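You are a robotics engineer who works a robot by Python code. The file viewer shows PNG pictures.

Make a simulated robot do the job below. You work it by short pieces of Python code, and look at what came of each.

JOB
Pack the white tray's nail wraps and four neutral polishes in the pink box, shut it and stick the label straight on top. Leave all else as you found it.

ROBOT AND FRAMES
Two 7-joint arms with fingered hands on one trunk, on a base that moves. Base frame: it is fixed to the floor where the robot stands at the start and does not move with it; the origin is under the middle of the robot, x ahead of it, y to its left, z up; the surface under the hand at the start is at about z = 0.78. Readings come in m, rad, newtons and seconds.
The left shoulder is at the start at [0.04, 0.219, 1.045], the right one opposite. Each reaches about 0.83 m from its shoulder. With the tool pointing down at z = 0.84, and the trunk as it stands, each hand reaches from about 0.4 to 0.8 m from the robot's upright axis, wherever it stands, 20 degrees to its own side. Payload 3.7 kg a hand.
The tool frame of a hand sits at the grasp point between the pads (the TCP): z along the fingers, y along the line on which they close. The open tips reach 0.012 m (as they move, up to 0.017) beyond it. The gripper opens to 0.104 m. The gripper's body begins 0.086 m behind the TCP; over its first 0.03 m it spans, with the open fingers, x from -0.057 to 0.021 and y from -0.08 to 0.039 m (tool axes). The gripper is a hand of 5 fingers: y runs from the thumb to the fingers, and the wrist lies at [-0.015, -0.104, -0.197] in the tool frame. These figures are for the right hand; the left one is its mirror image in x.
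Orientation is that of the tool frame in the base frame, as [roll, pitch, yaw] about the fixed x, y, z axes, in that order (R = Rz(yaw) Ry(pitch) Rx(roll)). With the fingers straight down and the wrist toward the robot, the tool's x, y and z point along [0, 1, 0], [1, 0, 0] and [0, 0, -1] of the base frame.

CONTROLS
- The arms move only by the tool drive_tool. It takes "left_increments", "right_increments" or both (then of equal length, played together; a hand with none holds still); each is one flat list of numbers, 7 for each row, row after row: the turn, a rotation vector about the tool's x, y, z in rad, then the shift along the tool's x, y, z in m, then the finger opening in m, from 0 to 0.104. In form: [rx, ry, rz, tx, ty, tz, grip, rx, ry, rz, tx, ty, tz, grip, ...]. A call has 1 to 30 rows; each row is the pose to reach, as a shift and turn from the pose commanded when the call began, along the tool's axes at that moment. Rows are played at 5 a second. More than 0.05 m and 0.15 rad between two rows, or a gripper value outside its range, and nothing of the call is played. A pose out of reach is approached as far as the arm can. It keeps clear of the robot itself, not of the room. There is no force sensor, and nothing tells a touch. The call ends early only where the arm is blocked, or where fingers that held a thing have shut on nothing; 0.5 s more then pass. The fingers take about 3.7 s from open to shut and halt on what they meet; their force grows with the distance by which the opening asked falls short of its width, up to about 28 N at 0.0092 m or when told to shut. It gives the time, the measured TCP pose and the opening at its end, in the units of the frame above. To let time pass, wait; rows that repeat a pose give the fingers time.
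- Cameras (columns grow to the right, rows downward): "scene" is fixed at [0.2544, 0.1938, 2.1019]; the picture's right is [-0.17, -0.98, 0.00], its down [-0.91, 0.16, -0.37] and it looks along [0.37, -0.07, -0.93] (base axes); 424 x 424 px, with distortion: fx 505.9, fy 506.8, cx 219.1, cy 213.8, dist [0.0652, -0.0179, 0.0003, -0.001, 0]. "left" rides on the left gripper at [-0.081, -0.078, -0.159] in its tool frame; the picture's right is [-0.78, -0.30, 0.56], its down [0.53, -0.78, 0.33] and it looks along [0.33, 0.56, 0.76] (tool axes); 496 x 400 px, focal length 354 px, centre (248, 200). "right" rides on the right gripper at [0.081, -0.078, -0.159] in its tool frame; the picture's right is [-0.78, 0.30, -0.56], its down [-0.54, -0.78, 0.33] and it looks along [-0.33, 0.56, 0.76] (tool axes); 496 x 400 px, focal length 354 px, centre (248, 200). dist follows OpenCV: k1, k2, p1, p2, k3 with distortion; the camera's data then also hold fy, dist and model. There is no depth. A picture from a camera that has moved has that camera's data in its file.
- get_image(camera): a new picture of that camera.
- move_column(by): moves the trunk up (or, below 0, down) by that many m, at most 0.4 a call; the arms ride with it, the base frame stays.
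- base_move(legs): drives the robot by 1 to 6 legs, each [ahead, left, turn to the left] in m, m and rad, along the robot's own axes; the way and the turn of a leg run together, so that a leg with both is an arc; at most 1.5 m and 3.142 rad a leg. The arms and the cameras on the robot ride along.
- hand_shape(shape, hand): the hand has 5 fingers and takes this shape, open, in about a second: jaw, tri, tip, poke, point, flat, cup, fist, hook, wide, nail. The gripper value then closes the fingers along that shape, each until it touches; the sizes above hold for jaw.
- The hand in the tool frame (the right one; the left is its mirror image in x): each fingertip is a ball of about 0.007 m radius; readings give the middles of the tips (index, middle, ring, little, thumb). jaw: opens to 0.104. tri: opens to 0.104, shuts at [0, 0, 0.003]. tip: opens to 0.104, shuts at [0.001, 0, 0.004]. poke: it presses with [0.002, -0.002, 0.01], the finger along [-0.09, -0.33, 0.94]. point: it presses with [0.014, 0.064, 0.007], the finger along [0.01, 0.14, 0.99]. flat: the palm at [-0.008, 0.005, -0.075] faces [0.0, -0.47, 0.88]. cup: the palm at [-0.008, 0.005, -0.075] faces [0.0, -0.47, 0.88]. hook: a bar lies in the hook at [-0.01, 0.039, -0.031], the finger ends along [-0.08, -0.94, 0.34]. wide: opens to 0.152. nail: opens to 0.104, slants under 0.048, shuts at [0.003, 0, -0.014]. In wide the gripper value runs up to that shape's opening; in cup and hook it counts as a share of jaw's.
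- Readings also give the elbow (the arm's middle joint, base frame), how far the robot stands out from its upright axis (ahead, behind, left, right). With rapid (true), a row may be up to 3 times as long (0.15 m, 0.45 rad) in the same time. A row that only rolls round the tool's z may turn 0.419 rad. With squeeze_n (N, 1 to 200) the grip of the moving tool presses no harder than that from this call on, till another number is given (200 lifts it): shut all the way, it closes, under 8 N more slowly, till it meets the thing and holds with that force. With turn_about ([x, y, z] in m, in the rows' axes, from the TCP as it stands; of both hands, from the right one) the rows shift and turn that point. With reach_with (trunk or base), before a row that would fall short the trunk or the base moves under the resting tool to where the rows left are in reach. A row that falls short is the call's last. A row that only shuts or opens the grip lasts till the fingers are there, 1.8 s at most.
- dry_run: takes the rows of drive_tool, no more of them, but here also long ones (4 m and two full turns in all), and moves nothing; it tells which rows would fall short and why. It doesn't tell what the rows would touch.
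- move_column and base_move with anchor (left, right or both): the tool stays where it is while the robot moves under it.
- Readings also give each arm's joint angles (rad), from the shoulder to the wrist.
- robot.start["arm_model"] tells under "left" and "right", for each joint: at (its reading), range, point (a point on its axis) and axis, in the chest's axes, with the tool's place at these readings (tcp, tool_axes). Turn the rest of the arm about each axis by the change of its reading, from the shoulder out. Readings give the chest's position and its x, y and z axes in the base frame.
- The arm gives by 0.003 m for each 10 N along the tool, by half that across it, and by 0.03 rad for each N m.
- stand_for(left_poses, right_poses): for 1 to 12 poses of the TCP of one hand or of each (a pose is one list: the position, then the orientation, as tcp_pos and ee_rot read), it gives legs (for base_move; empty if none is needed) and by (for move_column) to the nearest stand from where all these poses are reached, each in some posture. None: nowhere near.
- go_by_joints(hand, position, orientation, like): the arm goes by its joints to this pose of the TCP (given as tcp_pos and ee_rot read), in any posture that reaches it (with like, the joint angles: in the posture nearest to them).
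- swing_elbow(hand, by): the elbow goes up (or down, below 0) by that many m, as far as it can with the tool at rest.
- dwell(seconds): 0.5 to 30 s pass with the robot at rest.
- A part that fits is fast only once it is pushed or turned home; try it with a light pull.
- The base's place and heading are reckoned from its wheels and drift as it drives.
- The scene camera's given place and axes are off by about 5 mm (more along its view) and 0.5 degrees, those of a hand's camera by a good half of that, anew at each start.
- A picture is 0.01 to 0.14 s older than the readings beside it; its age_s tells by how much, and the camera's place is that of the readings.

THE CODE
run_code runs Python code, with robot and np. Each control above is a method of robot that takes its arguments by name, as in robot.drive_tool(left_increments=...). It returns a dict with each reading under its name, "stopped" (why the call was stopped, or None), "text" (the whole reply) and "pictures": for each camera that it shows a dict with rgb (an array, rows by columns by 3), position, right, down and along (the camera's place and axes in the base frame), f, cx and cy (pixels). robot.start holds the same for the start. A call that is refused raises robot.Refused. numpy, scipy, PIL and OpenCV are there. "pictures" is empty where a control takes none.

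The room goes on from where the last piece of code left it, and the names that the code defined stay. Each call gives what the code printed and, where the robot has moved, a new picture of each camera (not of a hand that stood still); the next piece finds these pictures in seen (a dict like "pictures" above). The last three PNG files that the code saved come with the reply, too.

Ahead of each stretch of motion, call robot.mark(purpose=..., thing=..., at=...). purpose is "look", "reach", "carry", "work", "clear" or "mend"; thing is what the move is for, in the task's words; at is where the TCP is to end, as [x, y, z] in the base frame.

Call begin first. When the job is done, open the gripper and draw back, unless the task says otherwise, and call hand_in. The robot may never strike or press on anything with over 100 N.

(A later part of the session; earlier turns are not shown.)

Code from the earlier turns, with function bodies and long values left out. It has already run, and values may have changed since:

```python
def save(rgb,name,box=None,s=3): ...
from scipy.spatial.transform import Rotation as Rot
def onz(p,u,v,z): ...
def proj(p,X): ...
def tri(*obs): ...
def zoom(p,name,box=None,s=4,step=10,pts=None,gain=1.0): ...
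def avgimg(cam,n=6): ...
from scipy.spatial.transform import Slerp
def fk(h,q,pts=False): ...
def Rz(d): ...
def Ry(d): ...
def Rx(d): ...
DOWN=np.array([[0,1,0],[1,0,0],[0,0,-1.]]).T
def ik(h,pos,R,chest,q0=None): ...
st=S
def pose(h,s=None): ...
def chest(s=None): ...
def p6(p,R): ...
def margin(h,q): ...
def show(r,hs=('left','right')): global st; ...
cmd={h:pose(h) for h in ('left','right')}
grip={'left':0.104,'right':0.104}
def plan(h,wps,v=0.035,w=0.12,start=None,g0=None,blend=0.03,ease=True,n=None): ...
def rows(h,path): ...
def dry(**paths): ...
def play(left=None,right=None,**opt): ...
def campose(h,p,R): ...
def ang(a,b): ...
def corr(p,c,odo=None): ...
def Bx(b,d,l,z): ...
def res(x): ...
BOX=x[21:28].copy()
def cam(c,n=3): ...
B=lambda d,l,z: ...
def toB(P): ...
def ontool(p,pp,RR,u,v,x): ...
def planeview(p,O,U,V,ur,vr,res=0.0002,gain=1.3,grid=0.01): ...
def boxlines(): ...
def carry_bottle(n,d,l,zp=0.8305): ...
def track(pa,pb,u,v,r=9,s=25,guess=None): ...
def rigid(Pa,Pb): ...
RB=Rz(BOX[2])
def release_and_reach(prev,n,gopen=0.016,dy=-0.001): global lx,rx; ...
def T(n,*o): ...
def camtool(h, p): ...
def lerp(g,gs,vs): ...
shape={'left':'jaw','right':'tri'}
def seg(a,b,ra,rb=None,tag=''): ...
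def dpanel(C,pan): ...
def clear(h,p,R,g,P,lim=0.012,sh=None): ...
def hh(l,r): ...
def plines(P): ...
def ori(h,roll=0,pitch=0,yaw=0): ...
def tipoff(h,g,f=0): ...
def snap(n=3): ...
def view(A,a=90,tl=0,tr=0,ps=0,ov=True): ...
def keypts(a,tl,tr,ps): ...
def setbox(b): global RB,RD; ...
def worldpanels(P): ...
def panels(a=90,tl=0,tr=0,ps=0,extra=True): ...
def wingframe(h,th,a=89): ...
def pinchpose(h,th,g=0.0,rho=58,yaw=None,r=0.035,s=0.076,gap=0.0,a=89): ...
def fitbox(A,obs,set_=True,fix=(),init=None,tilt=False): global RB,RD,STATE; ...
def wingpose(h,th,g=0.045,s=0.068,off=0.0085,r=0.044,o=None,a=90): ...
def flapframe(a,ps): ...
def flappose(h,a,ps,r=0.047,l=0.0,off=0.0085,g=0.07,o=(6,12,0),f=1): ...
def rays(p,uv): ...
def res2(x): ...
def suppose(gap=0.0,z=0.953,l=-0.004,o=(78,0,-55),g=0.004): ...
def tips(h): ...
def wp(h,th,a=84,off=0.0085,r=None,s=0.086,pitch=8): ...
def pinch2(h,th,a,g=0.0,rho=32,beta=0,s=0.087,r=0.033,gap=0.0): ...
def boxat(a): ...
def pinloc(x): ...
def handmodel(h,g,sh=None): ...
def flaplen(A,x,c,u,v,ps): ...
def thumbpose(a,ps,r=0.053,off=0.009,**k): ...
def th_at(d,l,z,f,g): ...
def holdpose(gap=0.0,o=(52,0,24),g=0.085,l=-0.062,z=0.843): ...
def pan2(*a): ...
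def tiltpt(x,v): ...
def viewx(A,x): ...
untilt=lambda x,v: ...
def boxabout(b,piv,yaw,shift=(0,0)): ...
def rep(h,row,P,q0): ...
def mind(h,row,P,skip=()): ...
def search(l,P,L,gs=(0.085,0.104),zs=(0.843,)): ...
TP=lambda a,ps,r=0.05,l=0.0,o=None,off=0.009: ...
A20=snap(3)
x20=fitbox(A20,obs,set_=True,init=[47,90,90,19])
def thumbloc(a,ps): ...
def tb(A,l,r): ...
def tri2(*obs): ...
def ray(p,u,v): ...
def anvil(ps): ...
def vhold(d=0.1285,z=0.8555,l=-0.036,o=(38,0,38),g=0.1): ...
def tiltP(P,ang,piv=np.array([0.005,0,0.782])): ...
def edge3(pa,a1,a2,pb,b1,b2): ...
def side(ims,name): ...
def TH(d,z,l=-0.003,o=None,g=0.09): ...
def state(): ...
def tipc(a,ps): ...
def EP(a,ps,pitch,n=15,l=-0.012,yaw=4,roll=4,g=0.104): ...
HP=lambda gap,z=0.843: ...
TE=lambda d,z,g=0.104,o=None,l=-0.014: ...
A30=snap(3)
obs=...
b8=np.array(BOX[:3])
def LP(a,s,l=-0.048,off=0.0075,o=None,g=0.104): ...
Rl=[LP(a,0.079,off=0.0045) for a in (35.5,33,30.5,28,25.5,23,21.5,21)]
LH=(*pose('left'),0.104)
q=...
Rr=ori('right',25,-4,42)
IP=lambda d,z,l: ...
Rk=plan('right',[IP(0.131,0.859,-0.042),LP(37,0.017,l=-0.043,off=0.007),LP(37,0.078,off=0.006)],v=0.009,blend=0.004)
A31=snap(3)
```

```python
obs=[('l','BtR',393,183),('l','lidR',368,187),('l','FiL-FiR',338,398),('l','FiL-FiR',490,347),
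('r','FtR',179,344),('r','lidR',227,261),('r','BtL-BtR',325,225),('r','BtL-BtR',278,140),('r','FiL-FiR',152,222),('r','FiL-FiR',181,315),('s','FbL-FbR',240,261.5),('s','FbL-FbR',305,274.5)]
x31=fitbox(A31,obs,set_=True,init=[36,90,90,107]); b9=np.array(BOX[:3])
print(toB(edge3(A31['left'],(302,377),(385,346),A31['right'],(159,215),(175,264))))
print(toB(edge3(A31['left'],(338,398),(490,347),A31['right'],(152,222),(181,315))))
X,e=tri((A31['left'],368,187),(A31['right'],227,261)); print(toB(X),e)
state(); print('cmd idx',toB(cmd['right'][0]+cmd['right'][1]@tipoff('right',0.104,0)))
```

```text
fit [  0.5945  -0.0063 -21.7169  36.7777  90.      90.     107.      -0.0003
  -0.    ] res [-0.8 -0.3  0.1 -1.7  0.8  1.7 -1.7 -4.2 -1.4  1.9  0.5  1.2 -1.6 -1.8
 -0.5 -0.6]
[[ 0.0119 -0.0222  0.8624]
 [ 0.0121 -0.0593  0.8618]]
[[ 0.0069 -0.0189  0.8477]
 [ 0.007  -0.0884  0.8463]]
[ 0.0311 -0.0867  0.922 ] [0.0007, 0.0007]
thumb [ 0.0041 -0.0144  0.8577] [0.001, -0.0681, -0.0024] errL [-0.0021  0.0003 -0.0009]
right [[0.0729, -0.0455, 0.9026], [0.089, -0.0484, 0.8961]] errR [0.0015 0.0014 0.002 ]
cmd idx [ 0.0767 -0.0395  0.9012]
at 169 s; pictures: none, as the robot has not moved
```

```python
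c0=toB(cmd['right'][0]+cmd['right'][1]@tipoff('right',0.104,0)); Rr=cmd['right'][1]
def arc(da,dl=0,c=None,H=(0.130,0.849)):
    c=c0 if c is None else c
    v=np.array([c[0]-H[0],c[2]-H[1]]); t=np.radians(da); w=np.array([v[0]*np.cos(t)-v[1]*np.sin(t),v[0]*np.sin(t)+v[1]*np.cos(t)])
    return IP(H[0]+w[0],H[1]+w[1],c[1]+dl)
us=np.cumsum([.5,1,1,1,1,1,.8,.4]); us/=us[-1]
Rl=[arc(16*u,0.005*u) for u in us]
print(toB(Rl[-1][0]+Rr@tipoff('right',0.104,0)))
robot.mark(purpose='work',thing='lid of the pink box',at=Rl[-1][0].tolist())
play(right=Rl)
A32=snap(3); viewx(A32,np.r_[b9,21,90,90,104,0,0]); state()
```

```text
[ 0.0644 -0.0345  0.8845]
t 171.1 stopped: None
  right [0.5963, -0.0998, 0.8918] [-3.086, -0.434, 2.034] gap 0.1012 q [1.22, 0.648, -1.276, 1.515, 1.611, -0.981, 0.188]
   err right [ 0.0023 -0.0015  0.0046] [ 0.2 -0.7 -0.3]
thumb [ 0.0046 -0.0157  0.858 ] [0.001, -0.0681, -0.0024] errL [-0.0017 -0.0009 -0.0004]
right [[0.0599, -0.0428, 0.8879], [0.0801, -0.0453, 0.8808]] errR [ 0.0027 -0.0006  0.0046]
at 171 s; pictures: scene, right, a.png, b.png, c.png
```

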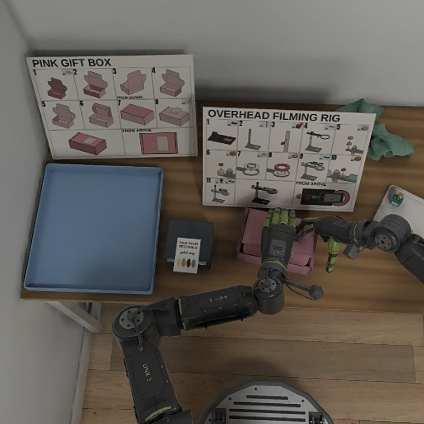

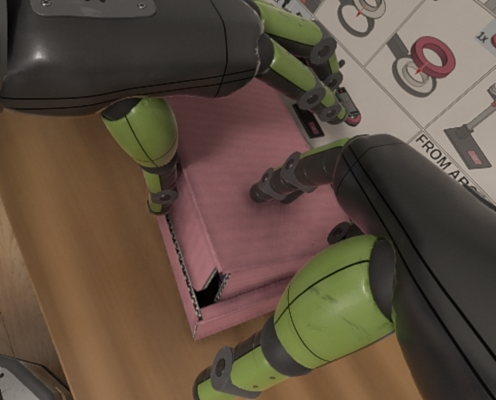

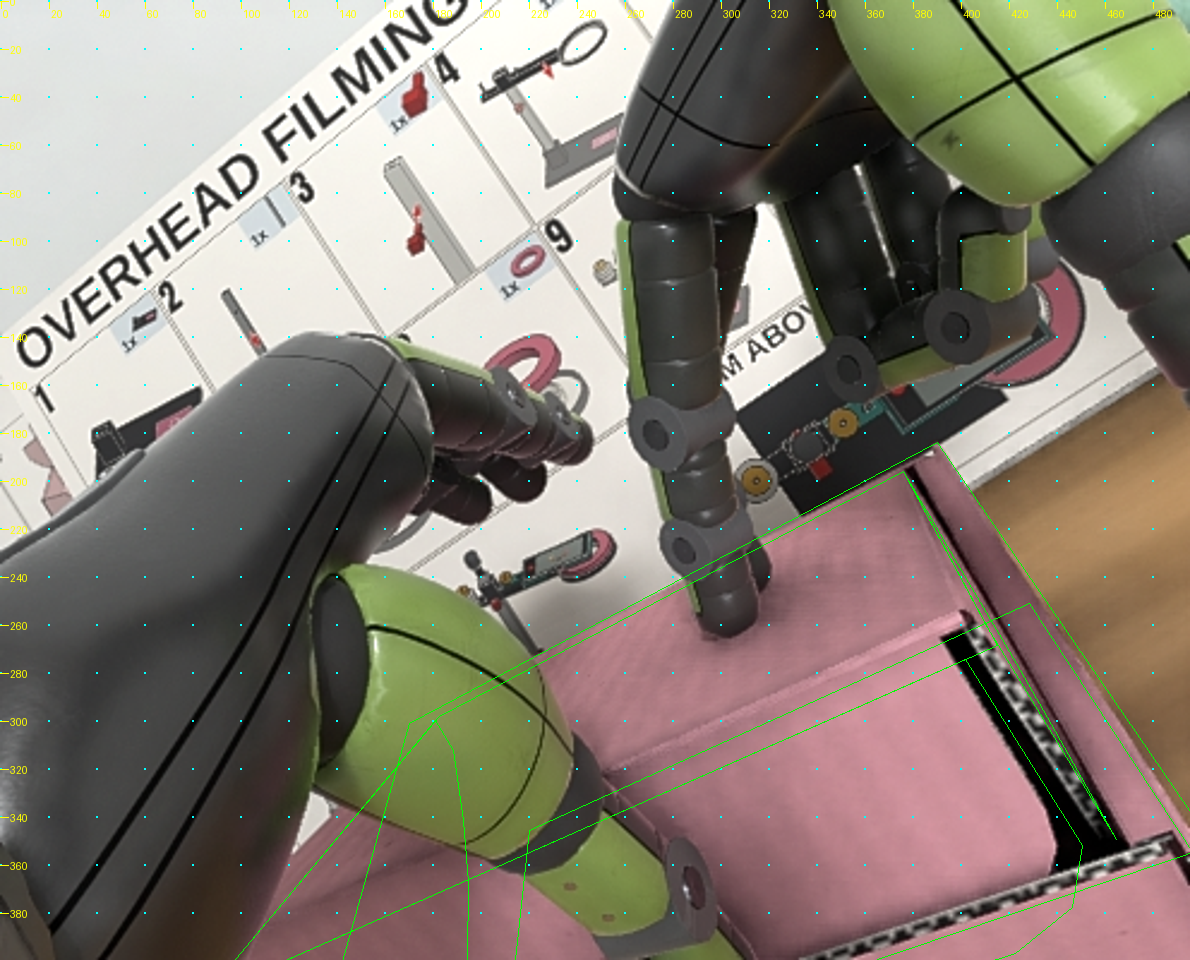

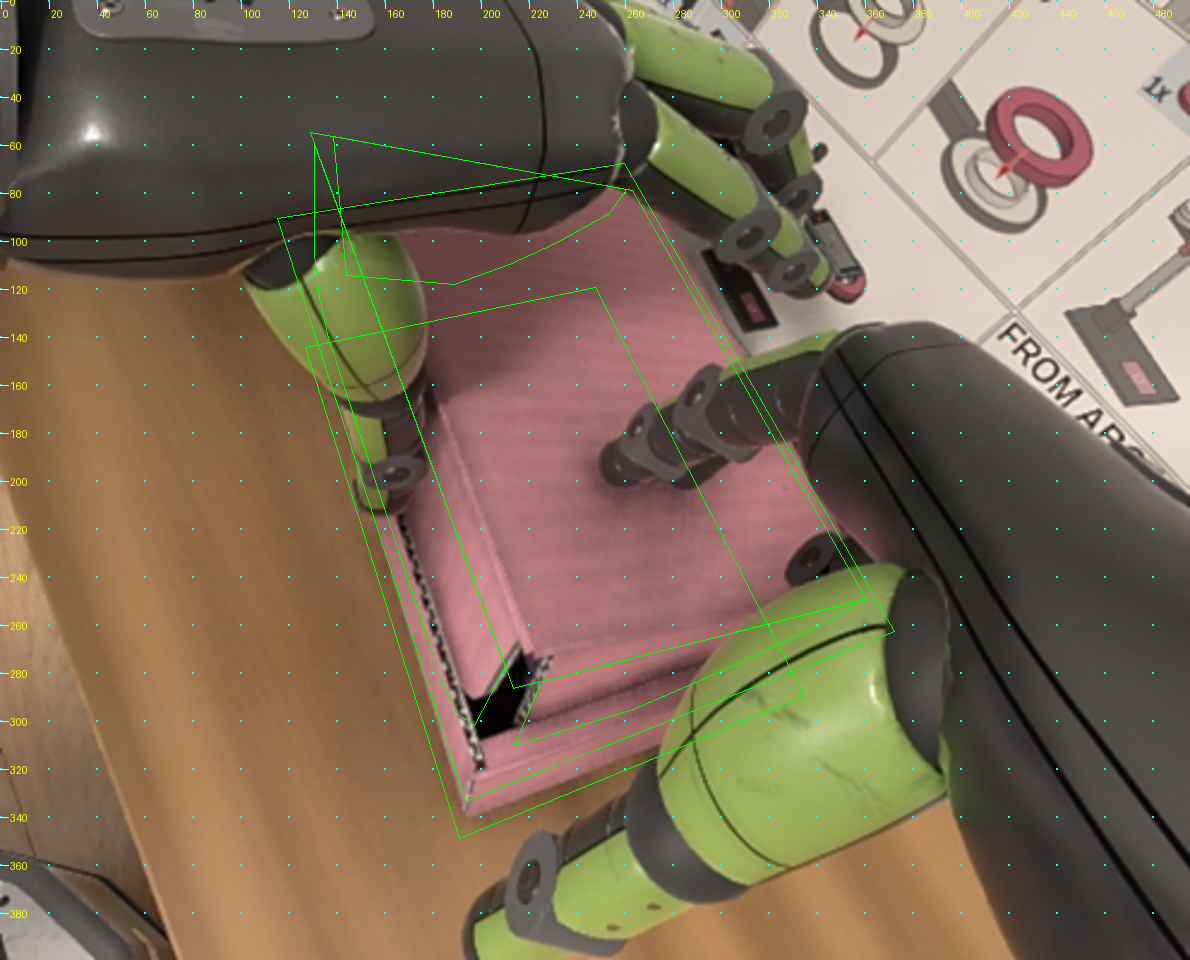

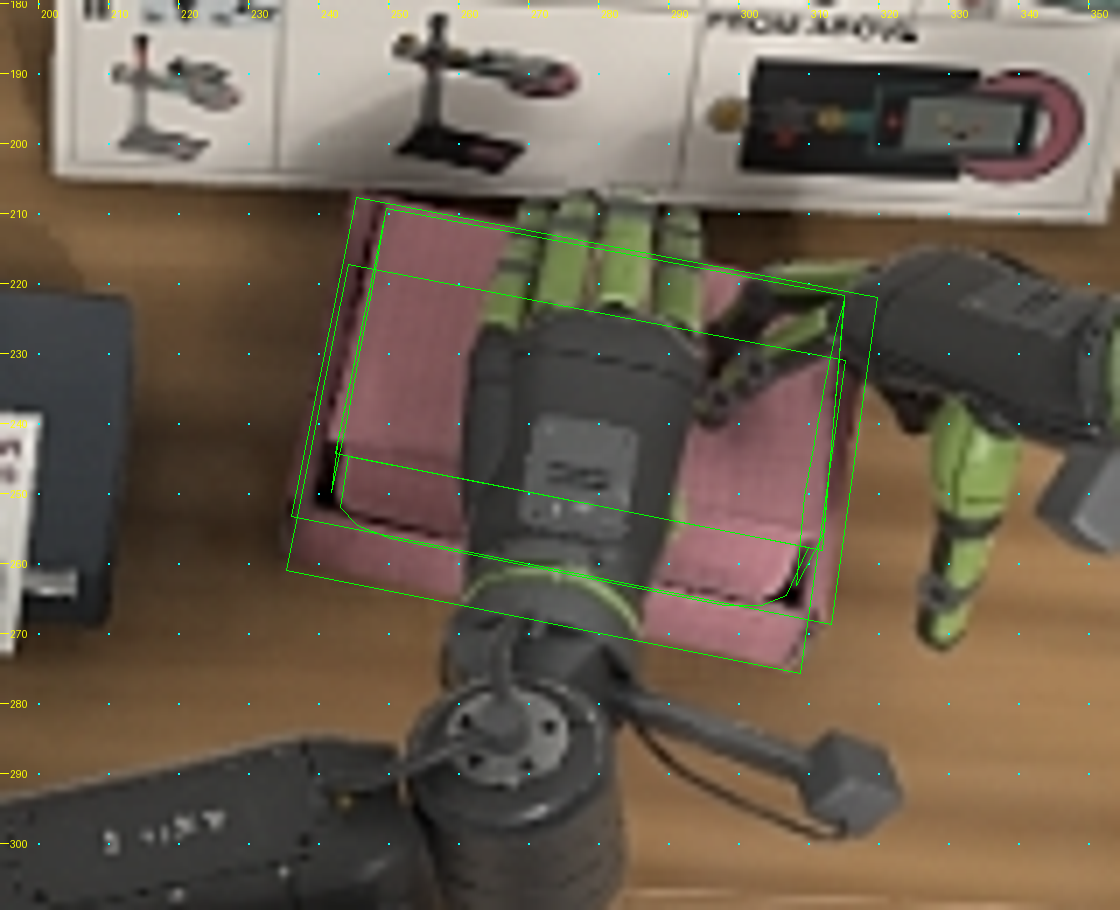

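```python
pL,RL_=cmd['left']
Lm=plan('left',[(pL+RB@np.array([-0.025,0.002,0.0]),RL_,None),(pL+RB@np.array([-0.07,0.05,0.03]),RL_,None)],v=0.012,blend=0.012)
c1=toB(cmd['right'][0]+cmd['right'][1]@tipoff('right',0.104,0))
sl=Slerp([0,1],Rot.from_matrix([cmd['right'][1],ori('right',4,-4,46)]))
us=np.cumsum([0,0.3,.6,1,1,1,1,1,1,.8,.4]); us/=us[-1]
Rm=[]
for u in us:
    pt=toB(arc(23.3*u,c=c1)[0]+Rr@tipoff('right',0.104,0)); R_=sl(u).as_matrix(); Rm.append((B(*pt)-R_@tipoff('right',0.104,0),R_,0.104))
print(pt,toB(Rm[-1][0]+Rm[-1][1]@tipoff('right',0.104,1)),toB(Rm[-1][0]+Rm[-1][1]@tipoff('right',0.104,4)),len(Lm))
hs=[hh(Lm[min(i,len(Lm)-1)],Rm[i]) for i in range(len(Rm))]; print(hs)
assert min(h[0] for h in hs)>10
robot.mark(purpose='work',thing='lid of the pink box',at=Rm[-1][0].tolist())
play(left=Lm,right=Rm)
A33=snap(3); viewx(A33,np.r_[b9,0,90,90,90,0,0]); state()
```

```text
[ 0.0557 -0.0345  0.8557] [ 0.0686 -0.047   0.8544] [-0.0198 -0.1265  0.8643] 10
[(26, 'f0p', 'f0p'), (24, 'f0m', 'f0p'), (25, 'f0t', 'f0p'), (30, 'f0t', 'f0p'), (36, 'f0t', 'f0p'), (43, 'f0t', 'f0p'), (52, 'f0t', 'f0p'), (60, 'cam', 'cam'), (54, 'cam', 'cam'), (49, 'cam', 'cam'), (44, 'cam', 'cam')]
t 173.7 stopped: None
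  left [0.6052, 0.0295, 0.9203] [2.623, 0.069, 1.198] gap 0.1014 q [0.99, 0.695, -1.333, 2.21, 0.014, -1.325, 1.384]
  right [0.5847, -0.0905, 0.8648] [-3.082, -0.064, 2.001] gap 0.1029 q [1.3, 0.62, -1.461, 1.752, 1.094, -1.021, 0.572]
   err left [0.0003 0.0004 0.0001] [0.1 0.2 0.1]
   err right [0.0008 0.0012 0.0027] [-0.1 -0.7  0.3]
thumb [-0.0542  0.035   0.8893] [0.0002, -0.0596, 0.0018] errL [0.0001 0.0005 0.0001]
right [[0.0551, -0.0352, 0.859], [0.0683, -0.0456, 0.8567]] errR [0.0003 0.0014 0.0027]
at 174 s; pictures: scene, right, left, a.png, b.png, c.png
```

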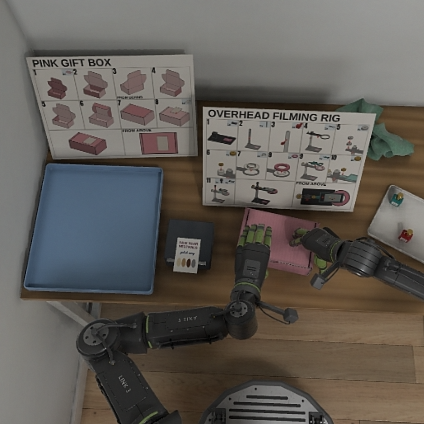

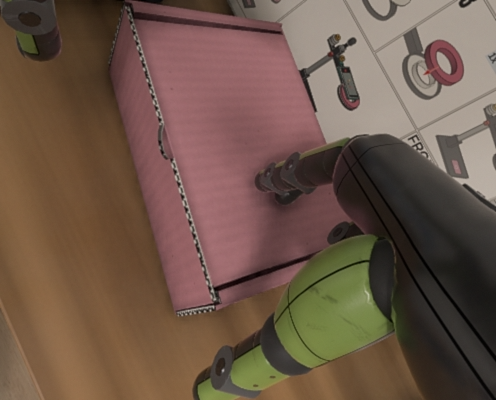

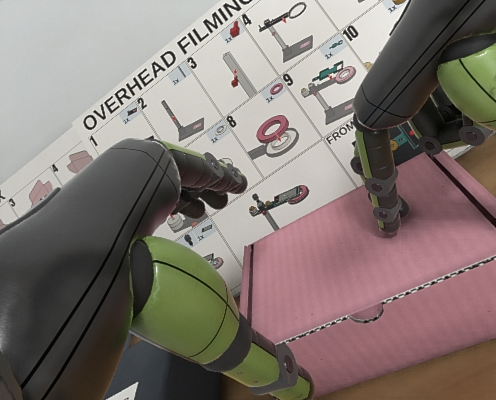

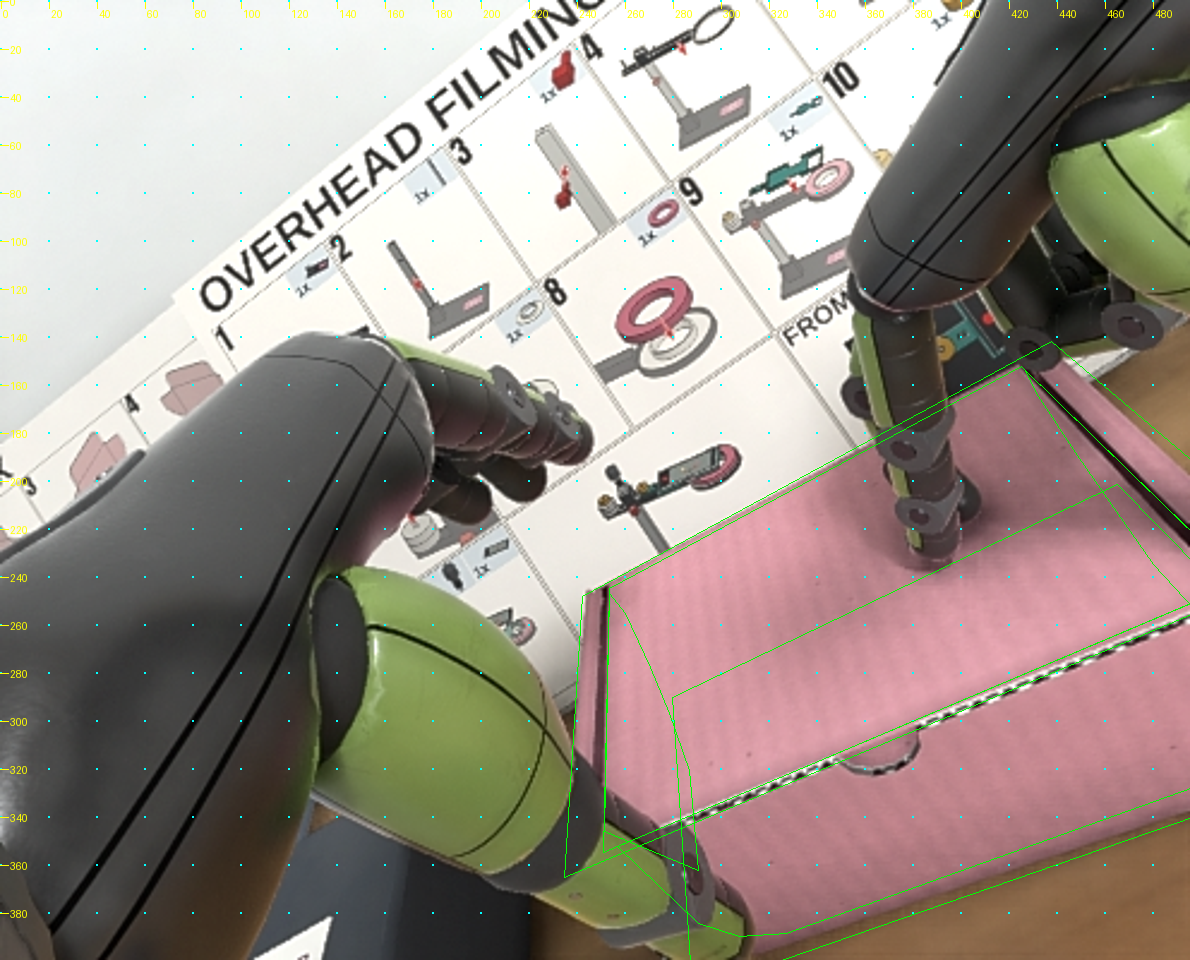

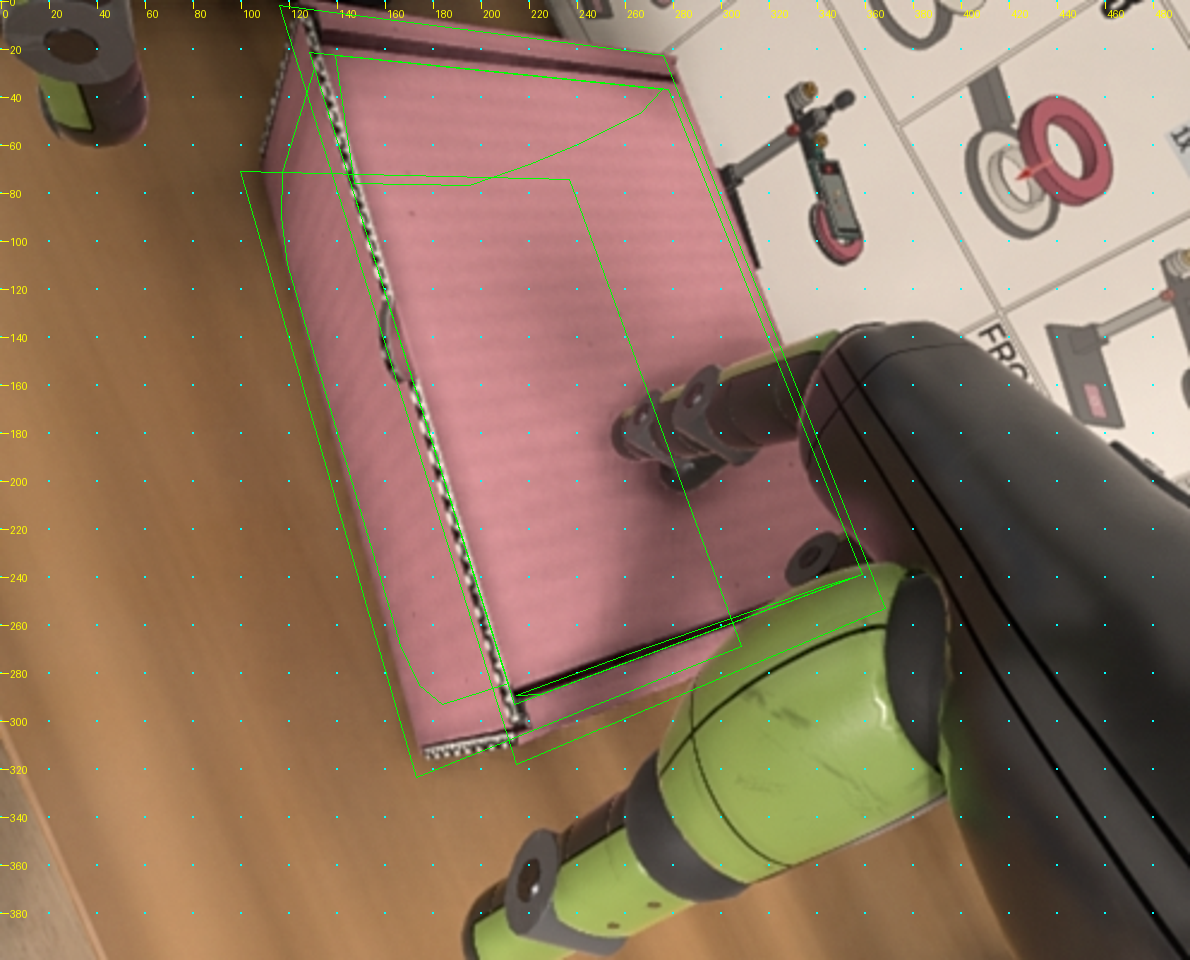

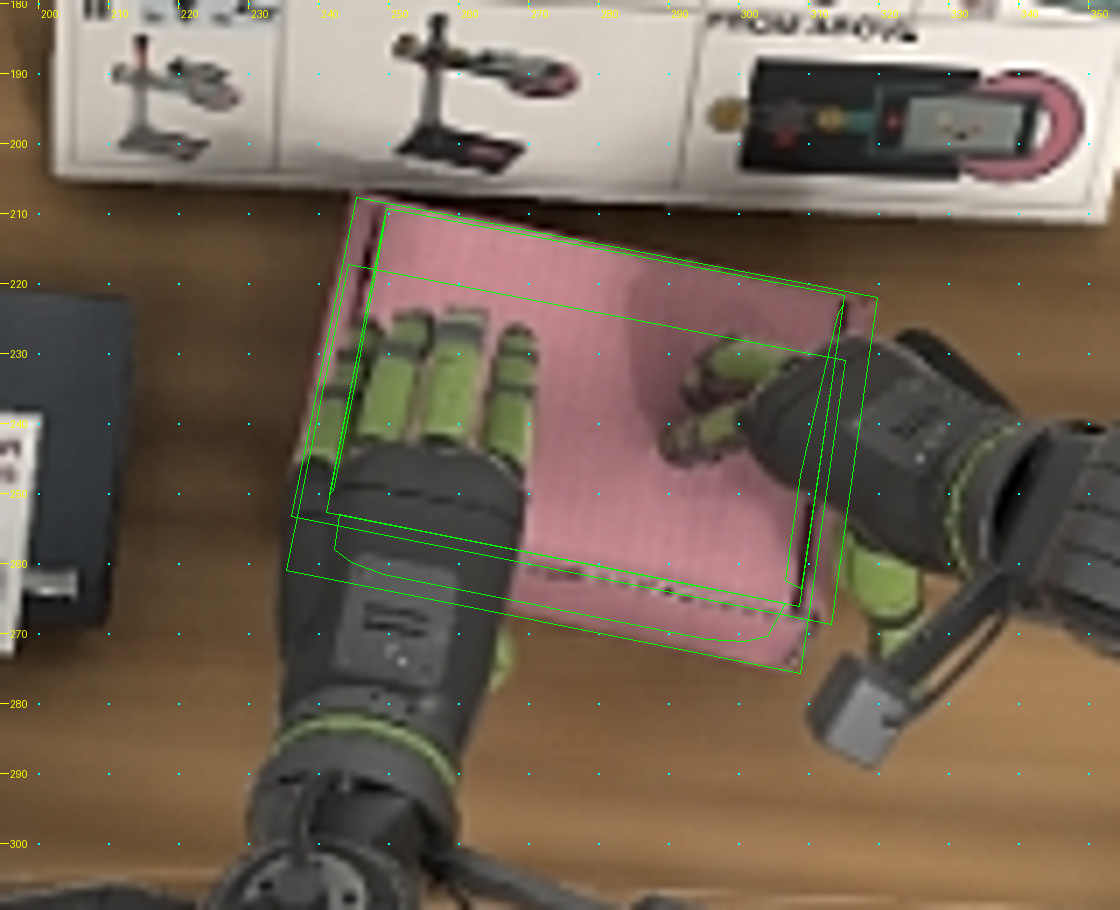

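```python
LF=np.array([0.606,0.2266,0.853]); LY=-16.0
def LO(pitch,yaw=None): return Rz(LY if yaw is None else yaw)@Ry(-pitch)@DOWN
fw=Rz(LY)[:,0]
ql=np.array(st['left_joint angles'])
for p_,R_ in [(LF-0.05*fw+[0,0,0.035],LO(58)),(LF-0.03*fw,LO(82)),(LF+0.009*fw,LO(82)),(LF+0.009*fw,LO(88)),(B(0.03,-0.015,0.878),LO(75,-21)),(B(-0.03,-0.015,0.878),LO(75,-21))]:
    q,e=ik('left',p_,R_,chest(),ql); ql=q; print(q.round(2),round(e,4),margin('left',q),clear('left',p_,R_,0.02,pan2(0,90,90,90),0.02,sh='tri'))
Ln=plan('left',[(LF-0.05*fw+[0,0,0.035],LO(58),0.045)],v=0.025,w=0.1)
for row in Ln: print(clear('left',*row,pan2(0,90,90,90),0.025,sh='tri'))
dry(left=Ln+plan('left',[(LF+0.009*fw,LO(85),0.03)],start=Ln[-1][:2],g0=0.045))
zoom(A33['scene'],'a.png',(155,205,225,285),12,10,gain=1.3)
```

```text
[ 0.65  1.32 -1.68  2.28 -1.21 -1.27  2.16] 0.0001 (0.24, 3) 
[ 0.56  1.01 -1.71  1.77 -1.61 -1.62  2.41] 0.0 (0.38, 5) 
[ 0.62  0.96 -1.68  1.69 -1.56 -1.55  2.45] 0.0 (0.45, 5) block/f1t:13.4 block/f0t:13.6 block/tht:16.8
[ 0.6   0.9  -1.67  1.58 -1.62 -1.64  2.5 ] 0.0 (0.36, 5) block/f1t:14.9 block/f0t:15.1 block/tht:15.3
[ 0.76  0.41 -1.63  1.63 -1.28 -1.37  1.98] 0.0 (0.64, 5) front/thm:-7.3 front/tht:-7.3 flap/thm:-4.6 flap/tht:-4.6 lid/thm:-4.6 lid/tht:-4.6 front/thenar:16.3 flap/thenar:19.6 lid/thenar:19.6
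[ 0.68  0.48 -1.68  1.8  -1.35 -1.47  1.89] 0.0 (0.54, 5) 










every row is in reach
left fingertips at the last pose, as now bent (base frame): [[0.62, 0.217, 0.911], [0.625, 0.233, 0.911], [0.626, 0.25, 0.912], [0.612, 0.27, 0.911], [0.611, 0.226, 0.793]]
at 174 s; pictures: scene, a.png
```

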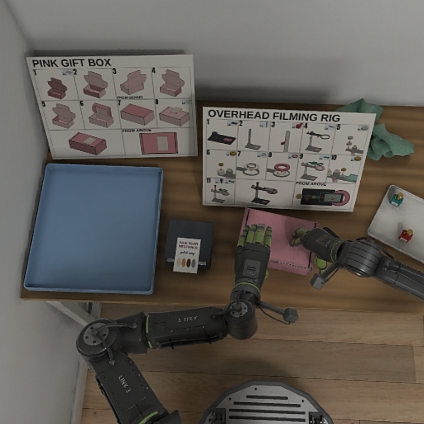

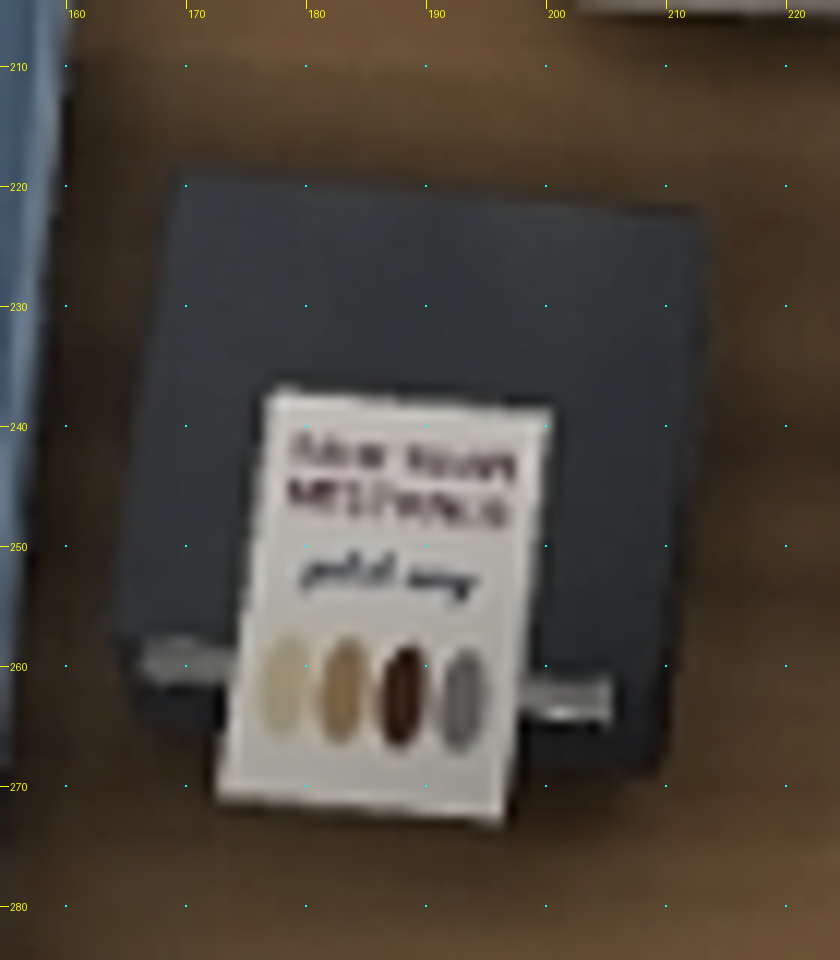

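```python
robot.mark(purpose='reach',thing='label',at=(LF+0.009*fw).tolist())
r=robot.hand_shape(shape='tri',hand='left'); show(r,['left']); shape['left']='tri'; grip['left']=0.104
Rr=cmd['right'][1]
Rn=plan('right',[IP(0.057,0.875,-0.036),IP(0.085,0.893,-0.062)],v=0.01,blend=0.01)
play(left=Ln,right=Rn)
A34=snap(3)
zoom(A34['left'],'a.png',None,2.4,20,gain=1.2); zoom(A34['right'],'b.png',None,2.4,20,gain=1.3)
```

```text
t 174.6 stopped: None
  left [0.6051, 0.0295, 0.9202] [2.623, 0.07, 1.197] gap 0.1021 q [0.99, 0.693, -1.333, 2.211, 0.012, -1.325, 1.384]
t 177.7 stopped: None
  left [0.5567, 0.2411, 0.8868] [2.129, 0.003, 1.289] gap 0.0449 q [0.459, 1.323, -1.477, 2.279, -1.236, -1.234, 2.149]
  right [0.6014, -0.1272, 0.901] [-3.07, -0.063, 2.002] gap 0.1029 q [1.358, 0.665, -1.408, 1.684, 1.243, -1.061, 0.421]
   err left [-0.0012  0.0007 -0.0012] [-0.2  0.  -0.1]
   err right [0.0004 0.0009 0.0015] [-0.4 -0.1  0.4]
at 178 s; pictures: scene, right, left, a.png, b.png
```

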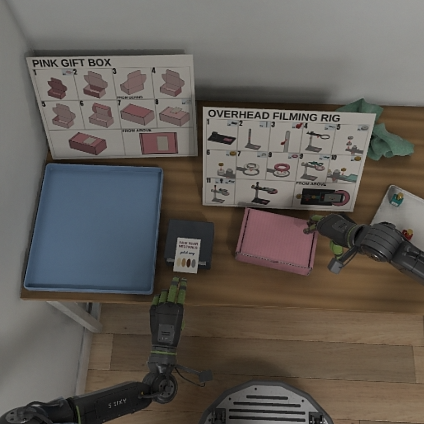

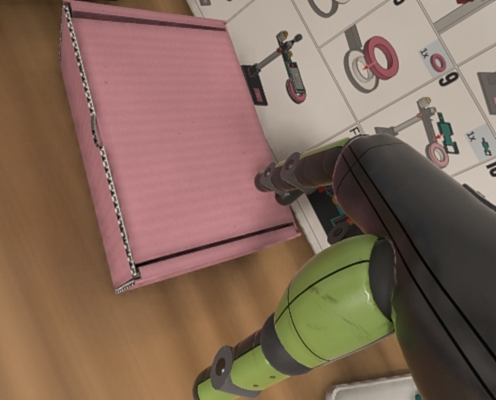

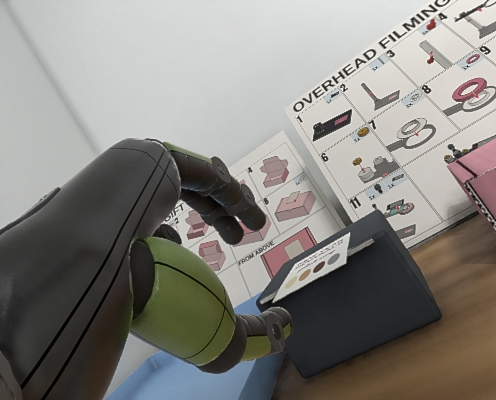

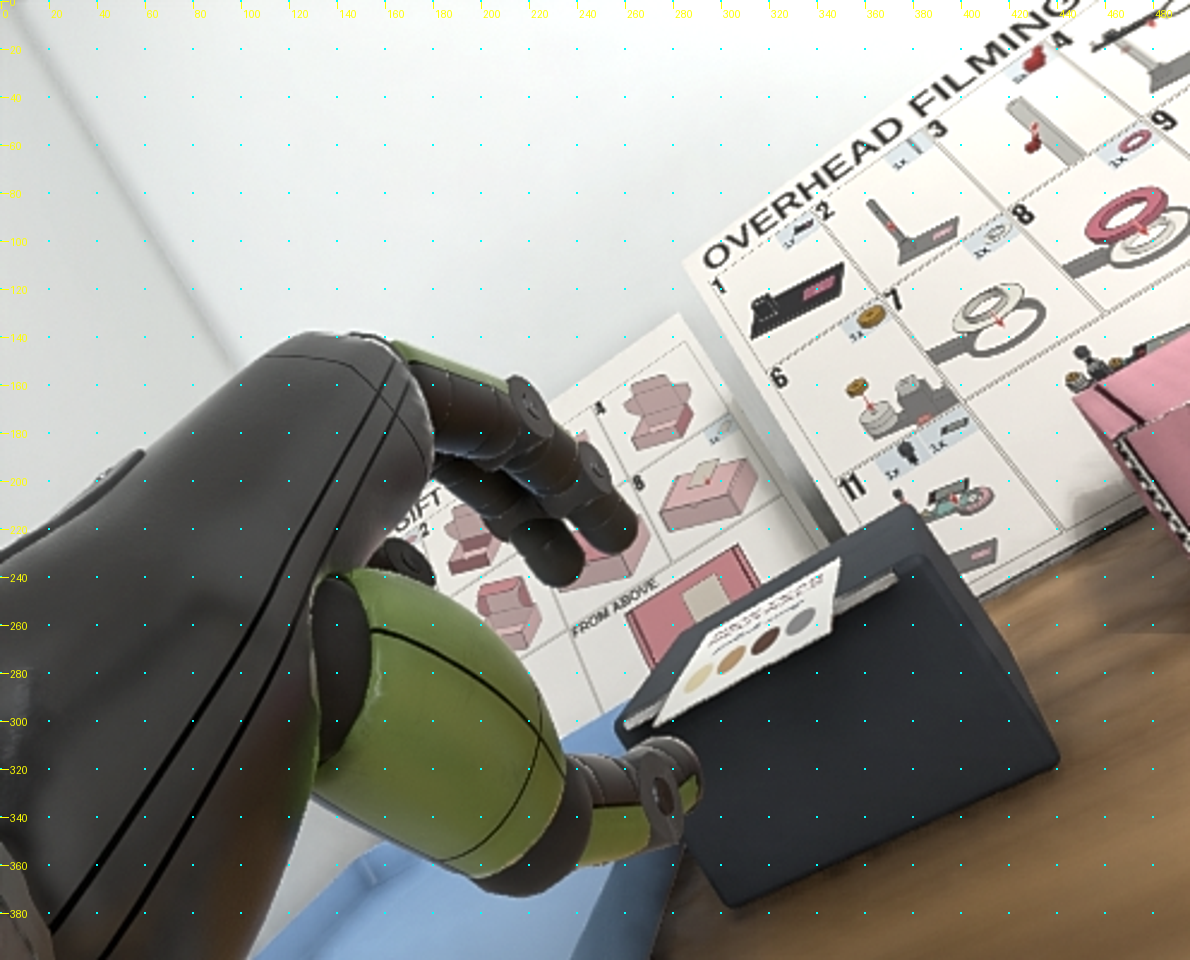

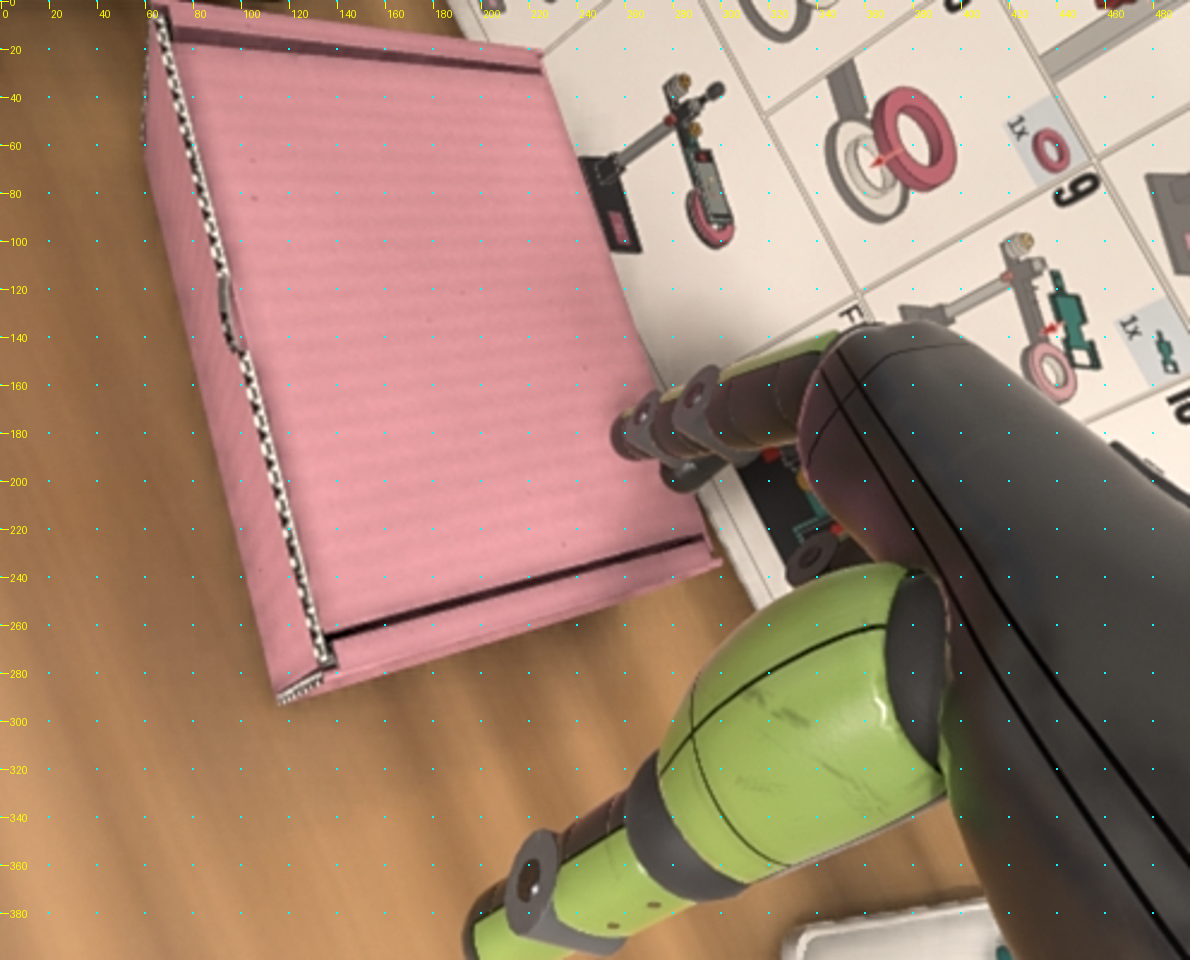

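```python
zoom(A34['left'],'a.png',(245,205,395,325),8,10,gain=1.3); zoom(A34['left'],'b.png',(436,130,496,240),8,10,gain=1.1)
C={}
for n,l,s in [('FL',(272,302),(172.5,271)),('FR',(346,263),(196.2,273)),('BR',(350,232),(200.5,238.7)),('BL',(294,265),(176.7,236.8)),('stripL',(261,304),(166.3,261.3)),('stripR',(375,241),(205.3,264.8)),('baseR',(441,319),(209.5,269.5)),('baseL',(304,378),(166,265.5))]:
    X,e=tri((A34['left'],*l),(A34['scene'],*s)); C[n]=X; print(n,X,e,(X-LF)@Rz(LY))
for n,l in [('baseR',(441,319)),('baseL',(304,378))]: print((onz(A34['left'],*l,0.7816)-LF)@Rz(LY))
print(np.linalg.norm(C['FL']-C['FR']),np.linalg.norm(C['BL']-C['BR']),np.linalg.norm(C['FL']-C['BL']),np.linalg.norm(C['FR']-C['BR']))
v=C['BL']+C['BR']-C['FL']-C['FR']; print(np.degrees(np.arctan2(v[1],v[0])))
```

```text
FL [0.6134 0.2533 0.854 ] [0.0019, 0.0019] [-0.0003  0.0277  0.001 ]
FR [0.5974 0.1954 0.8533] [0.0013, 0.0013] [ 0.0004 -0.0324  0.0003]
BR [0.6857 0.1705 0.855 ] [0.0008, 0.0008] [ 0.0921 -0.032   0.002 ]
BL [0.7021 0.2302 0.8543] [0.0014, 0.0014] [0.0914 0.03   0.0013]
stripL [0.6423 0.2659 0.8513] [0.0016, 0.0016] [ 0.0241  0.0477 -0.0017]
stripR [0.615  0.169  0.8517] [0.0013, 0.0013] [ 0.0245 -0.0529 -0.0013]
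baseR [0.6205 0.1594 0.7815] [0.0005, 0.0005] [ 0.0325 -0.0606 -0.0715]
baseL [0.6526 0.2714 0.7815] [0.0025, 0.0025] [ 0.0324  0.0559 -0.0715]
[ 0.0322 -0.0611 -0.0714]
[ 0.0333  0.0535 -0.0714]
0.060084845729806775 0.061957404748814886 0.09172084946739799 0.09171225176346412
-15.15808720950946
at 178 s; pictures: a.png, b.png
```

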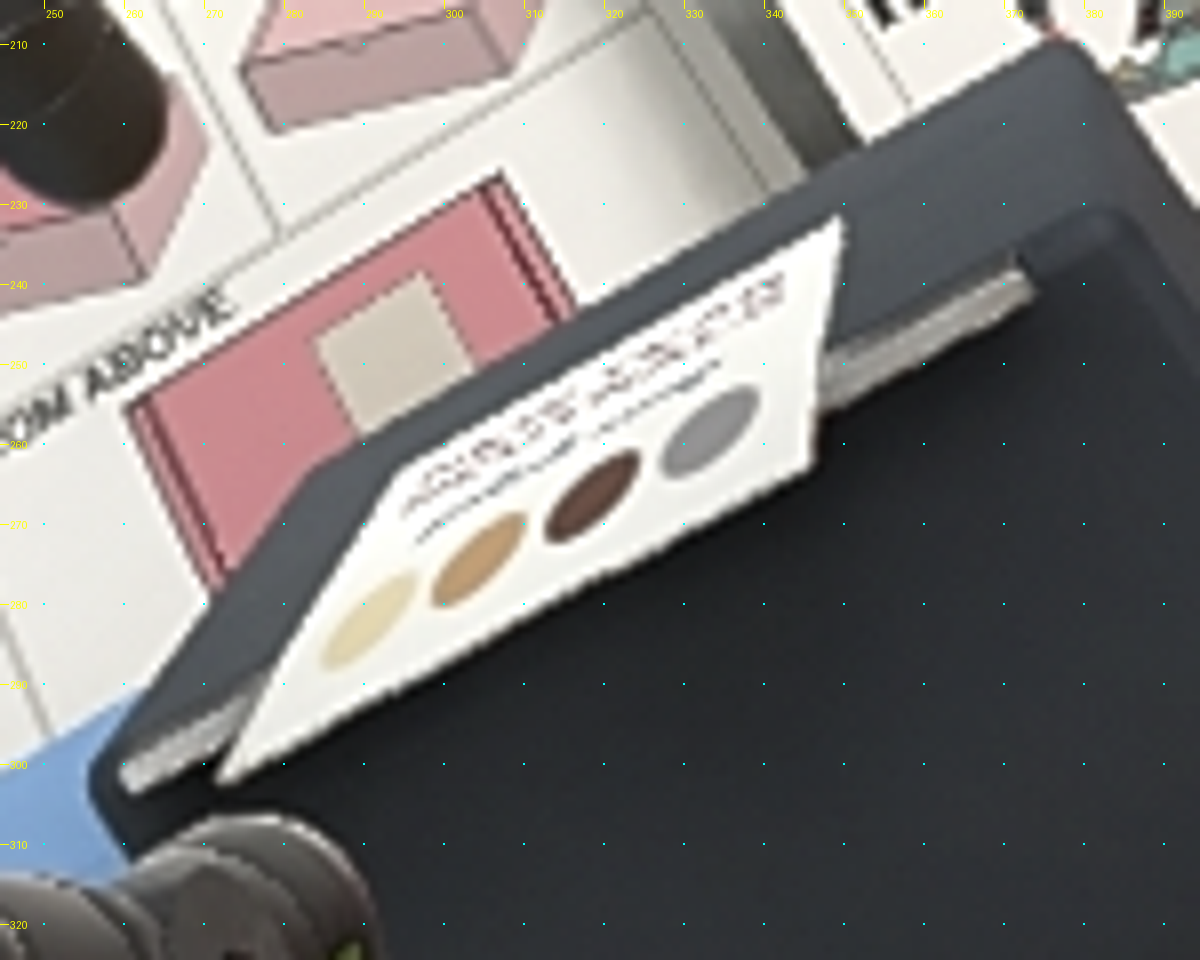

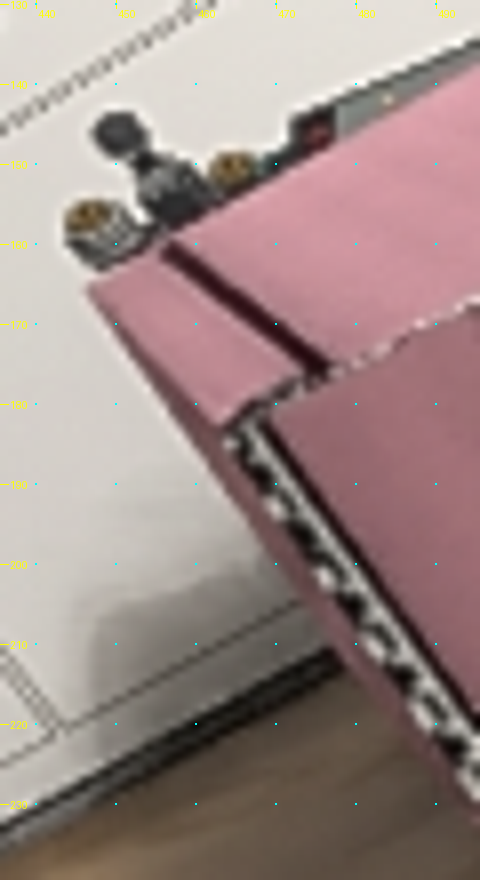

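```python
LY=-15.5; fw=Rz(LY)[:,0]; LF=(C['FL']+C['FR'])/2; LF[2]=0.8535
G=LF+0.008*fw+[0,0,0.0006]
Lo=plan('left',[(LF-0.022*fw+[0,0,0.002],LO(81),0.03),(G,LO(87),0.024)],v=0.012,w=0.09,blend=0.012)
robot.mark(purpose='reach',thing='label',at=G.tolist())
play(left=Lo)
A35=snap(3)
def ltips():
    p,R=pose('left'); return ((p+np.array(st['left_fingertips'])@R.T-LF)@Rz(LY))[[0,1,4]]
print(ltips())
LAB=[[C[k] for k in ('FL','FR','BR','BL','FL')]]
zoom(A35['left'],'a.png',(170,170,400,360),5,10,gain=1.3,pts=LAB); zoom(A35['scene'],'b.png',(150,225,220,305),12,10,gain=1.3,pts=LAB)
```

```text
t 179.9 stopped: None
  left [0.6135, 0.2226, 0.8531] [1.626, -0.001, 1.294] gap 0.0258 q [0.468, 0.915, -1.484, 1.616, -1.689, -1.545, 2.478]
   err left [ 0.0004  0.0004 -0.001 ] [ 0.1  0.1 -0.4]
[[ 0.0124 -0.0076  0.0177]
 [ 0.0131  0.0098  0.0187]
 [ 0.0102  0.0002 -0.0199]]
at 180 s; pictures: scene, left, a.png, b.png
```

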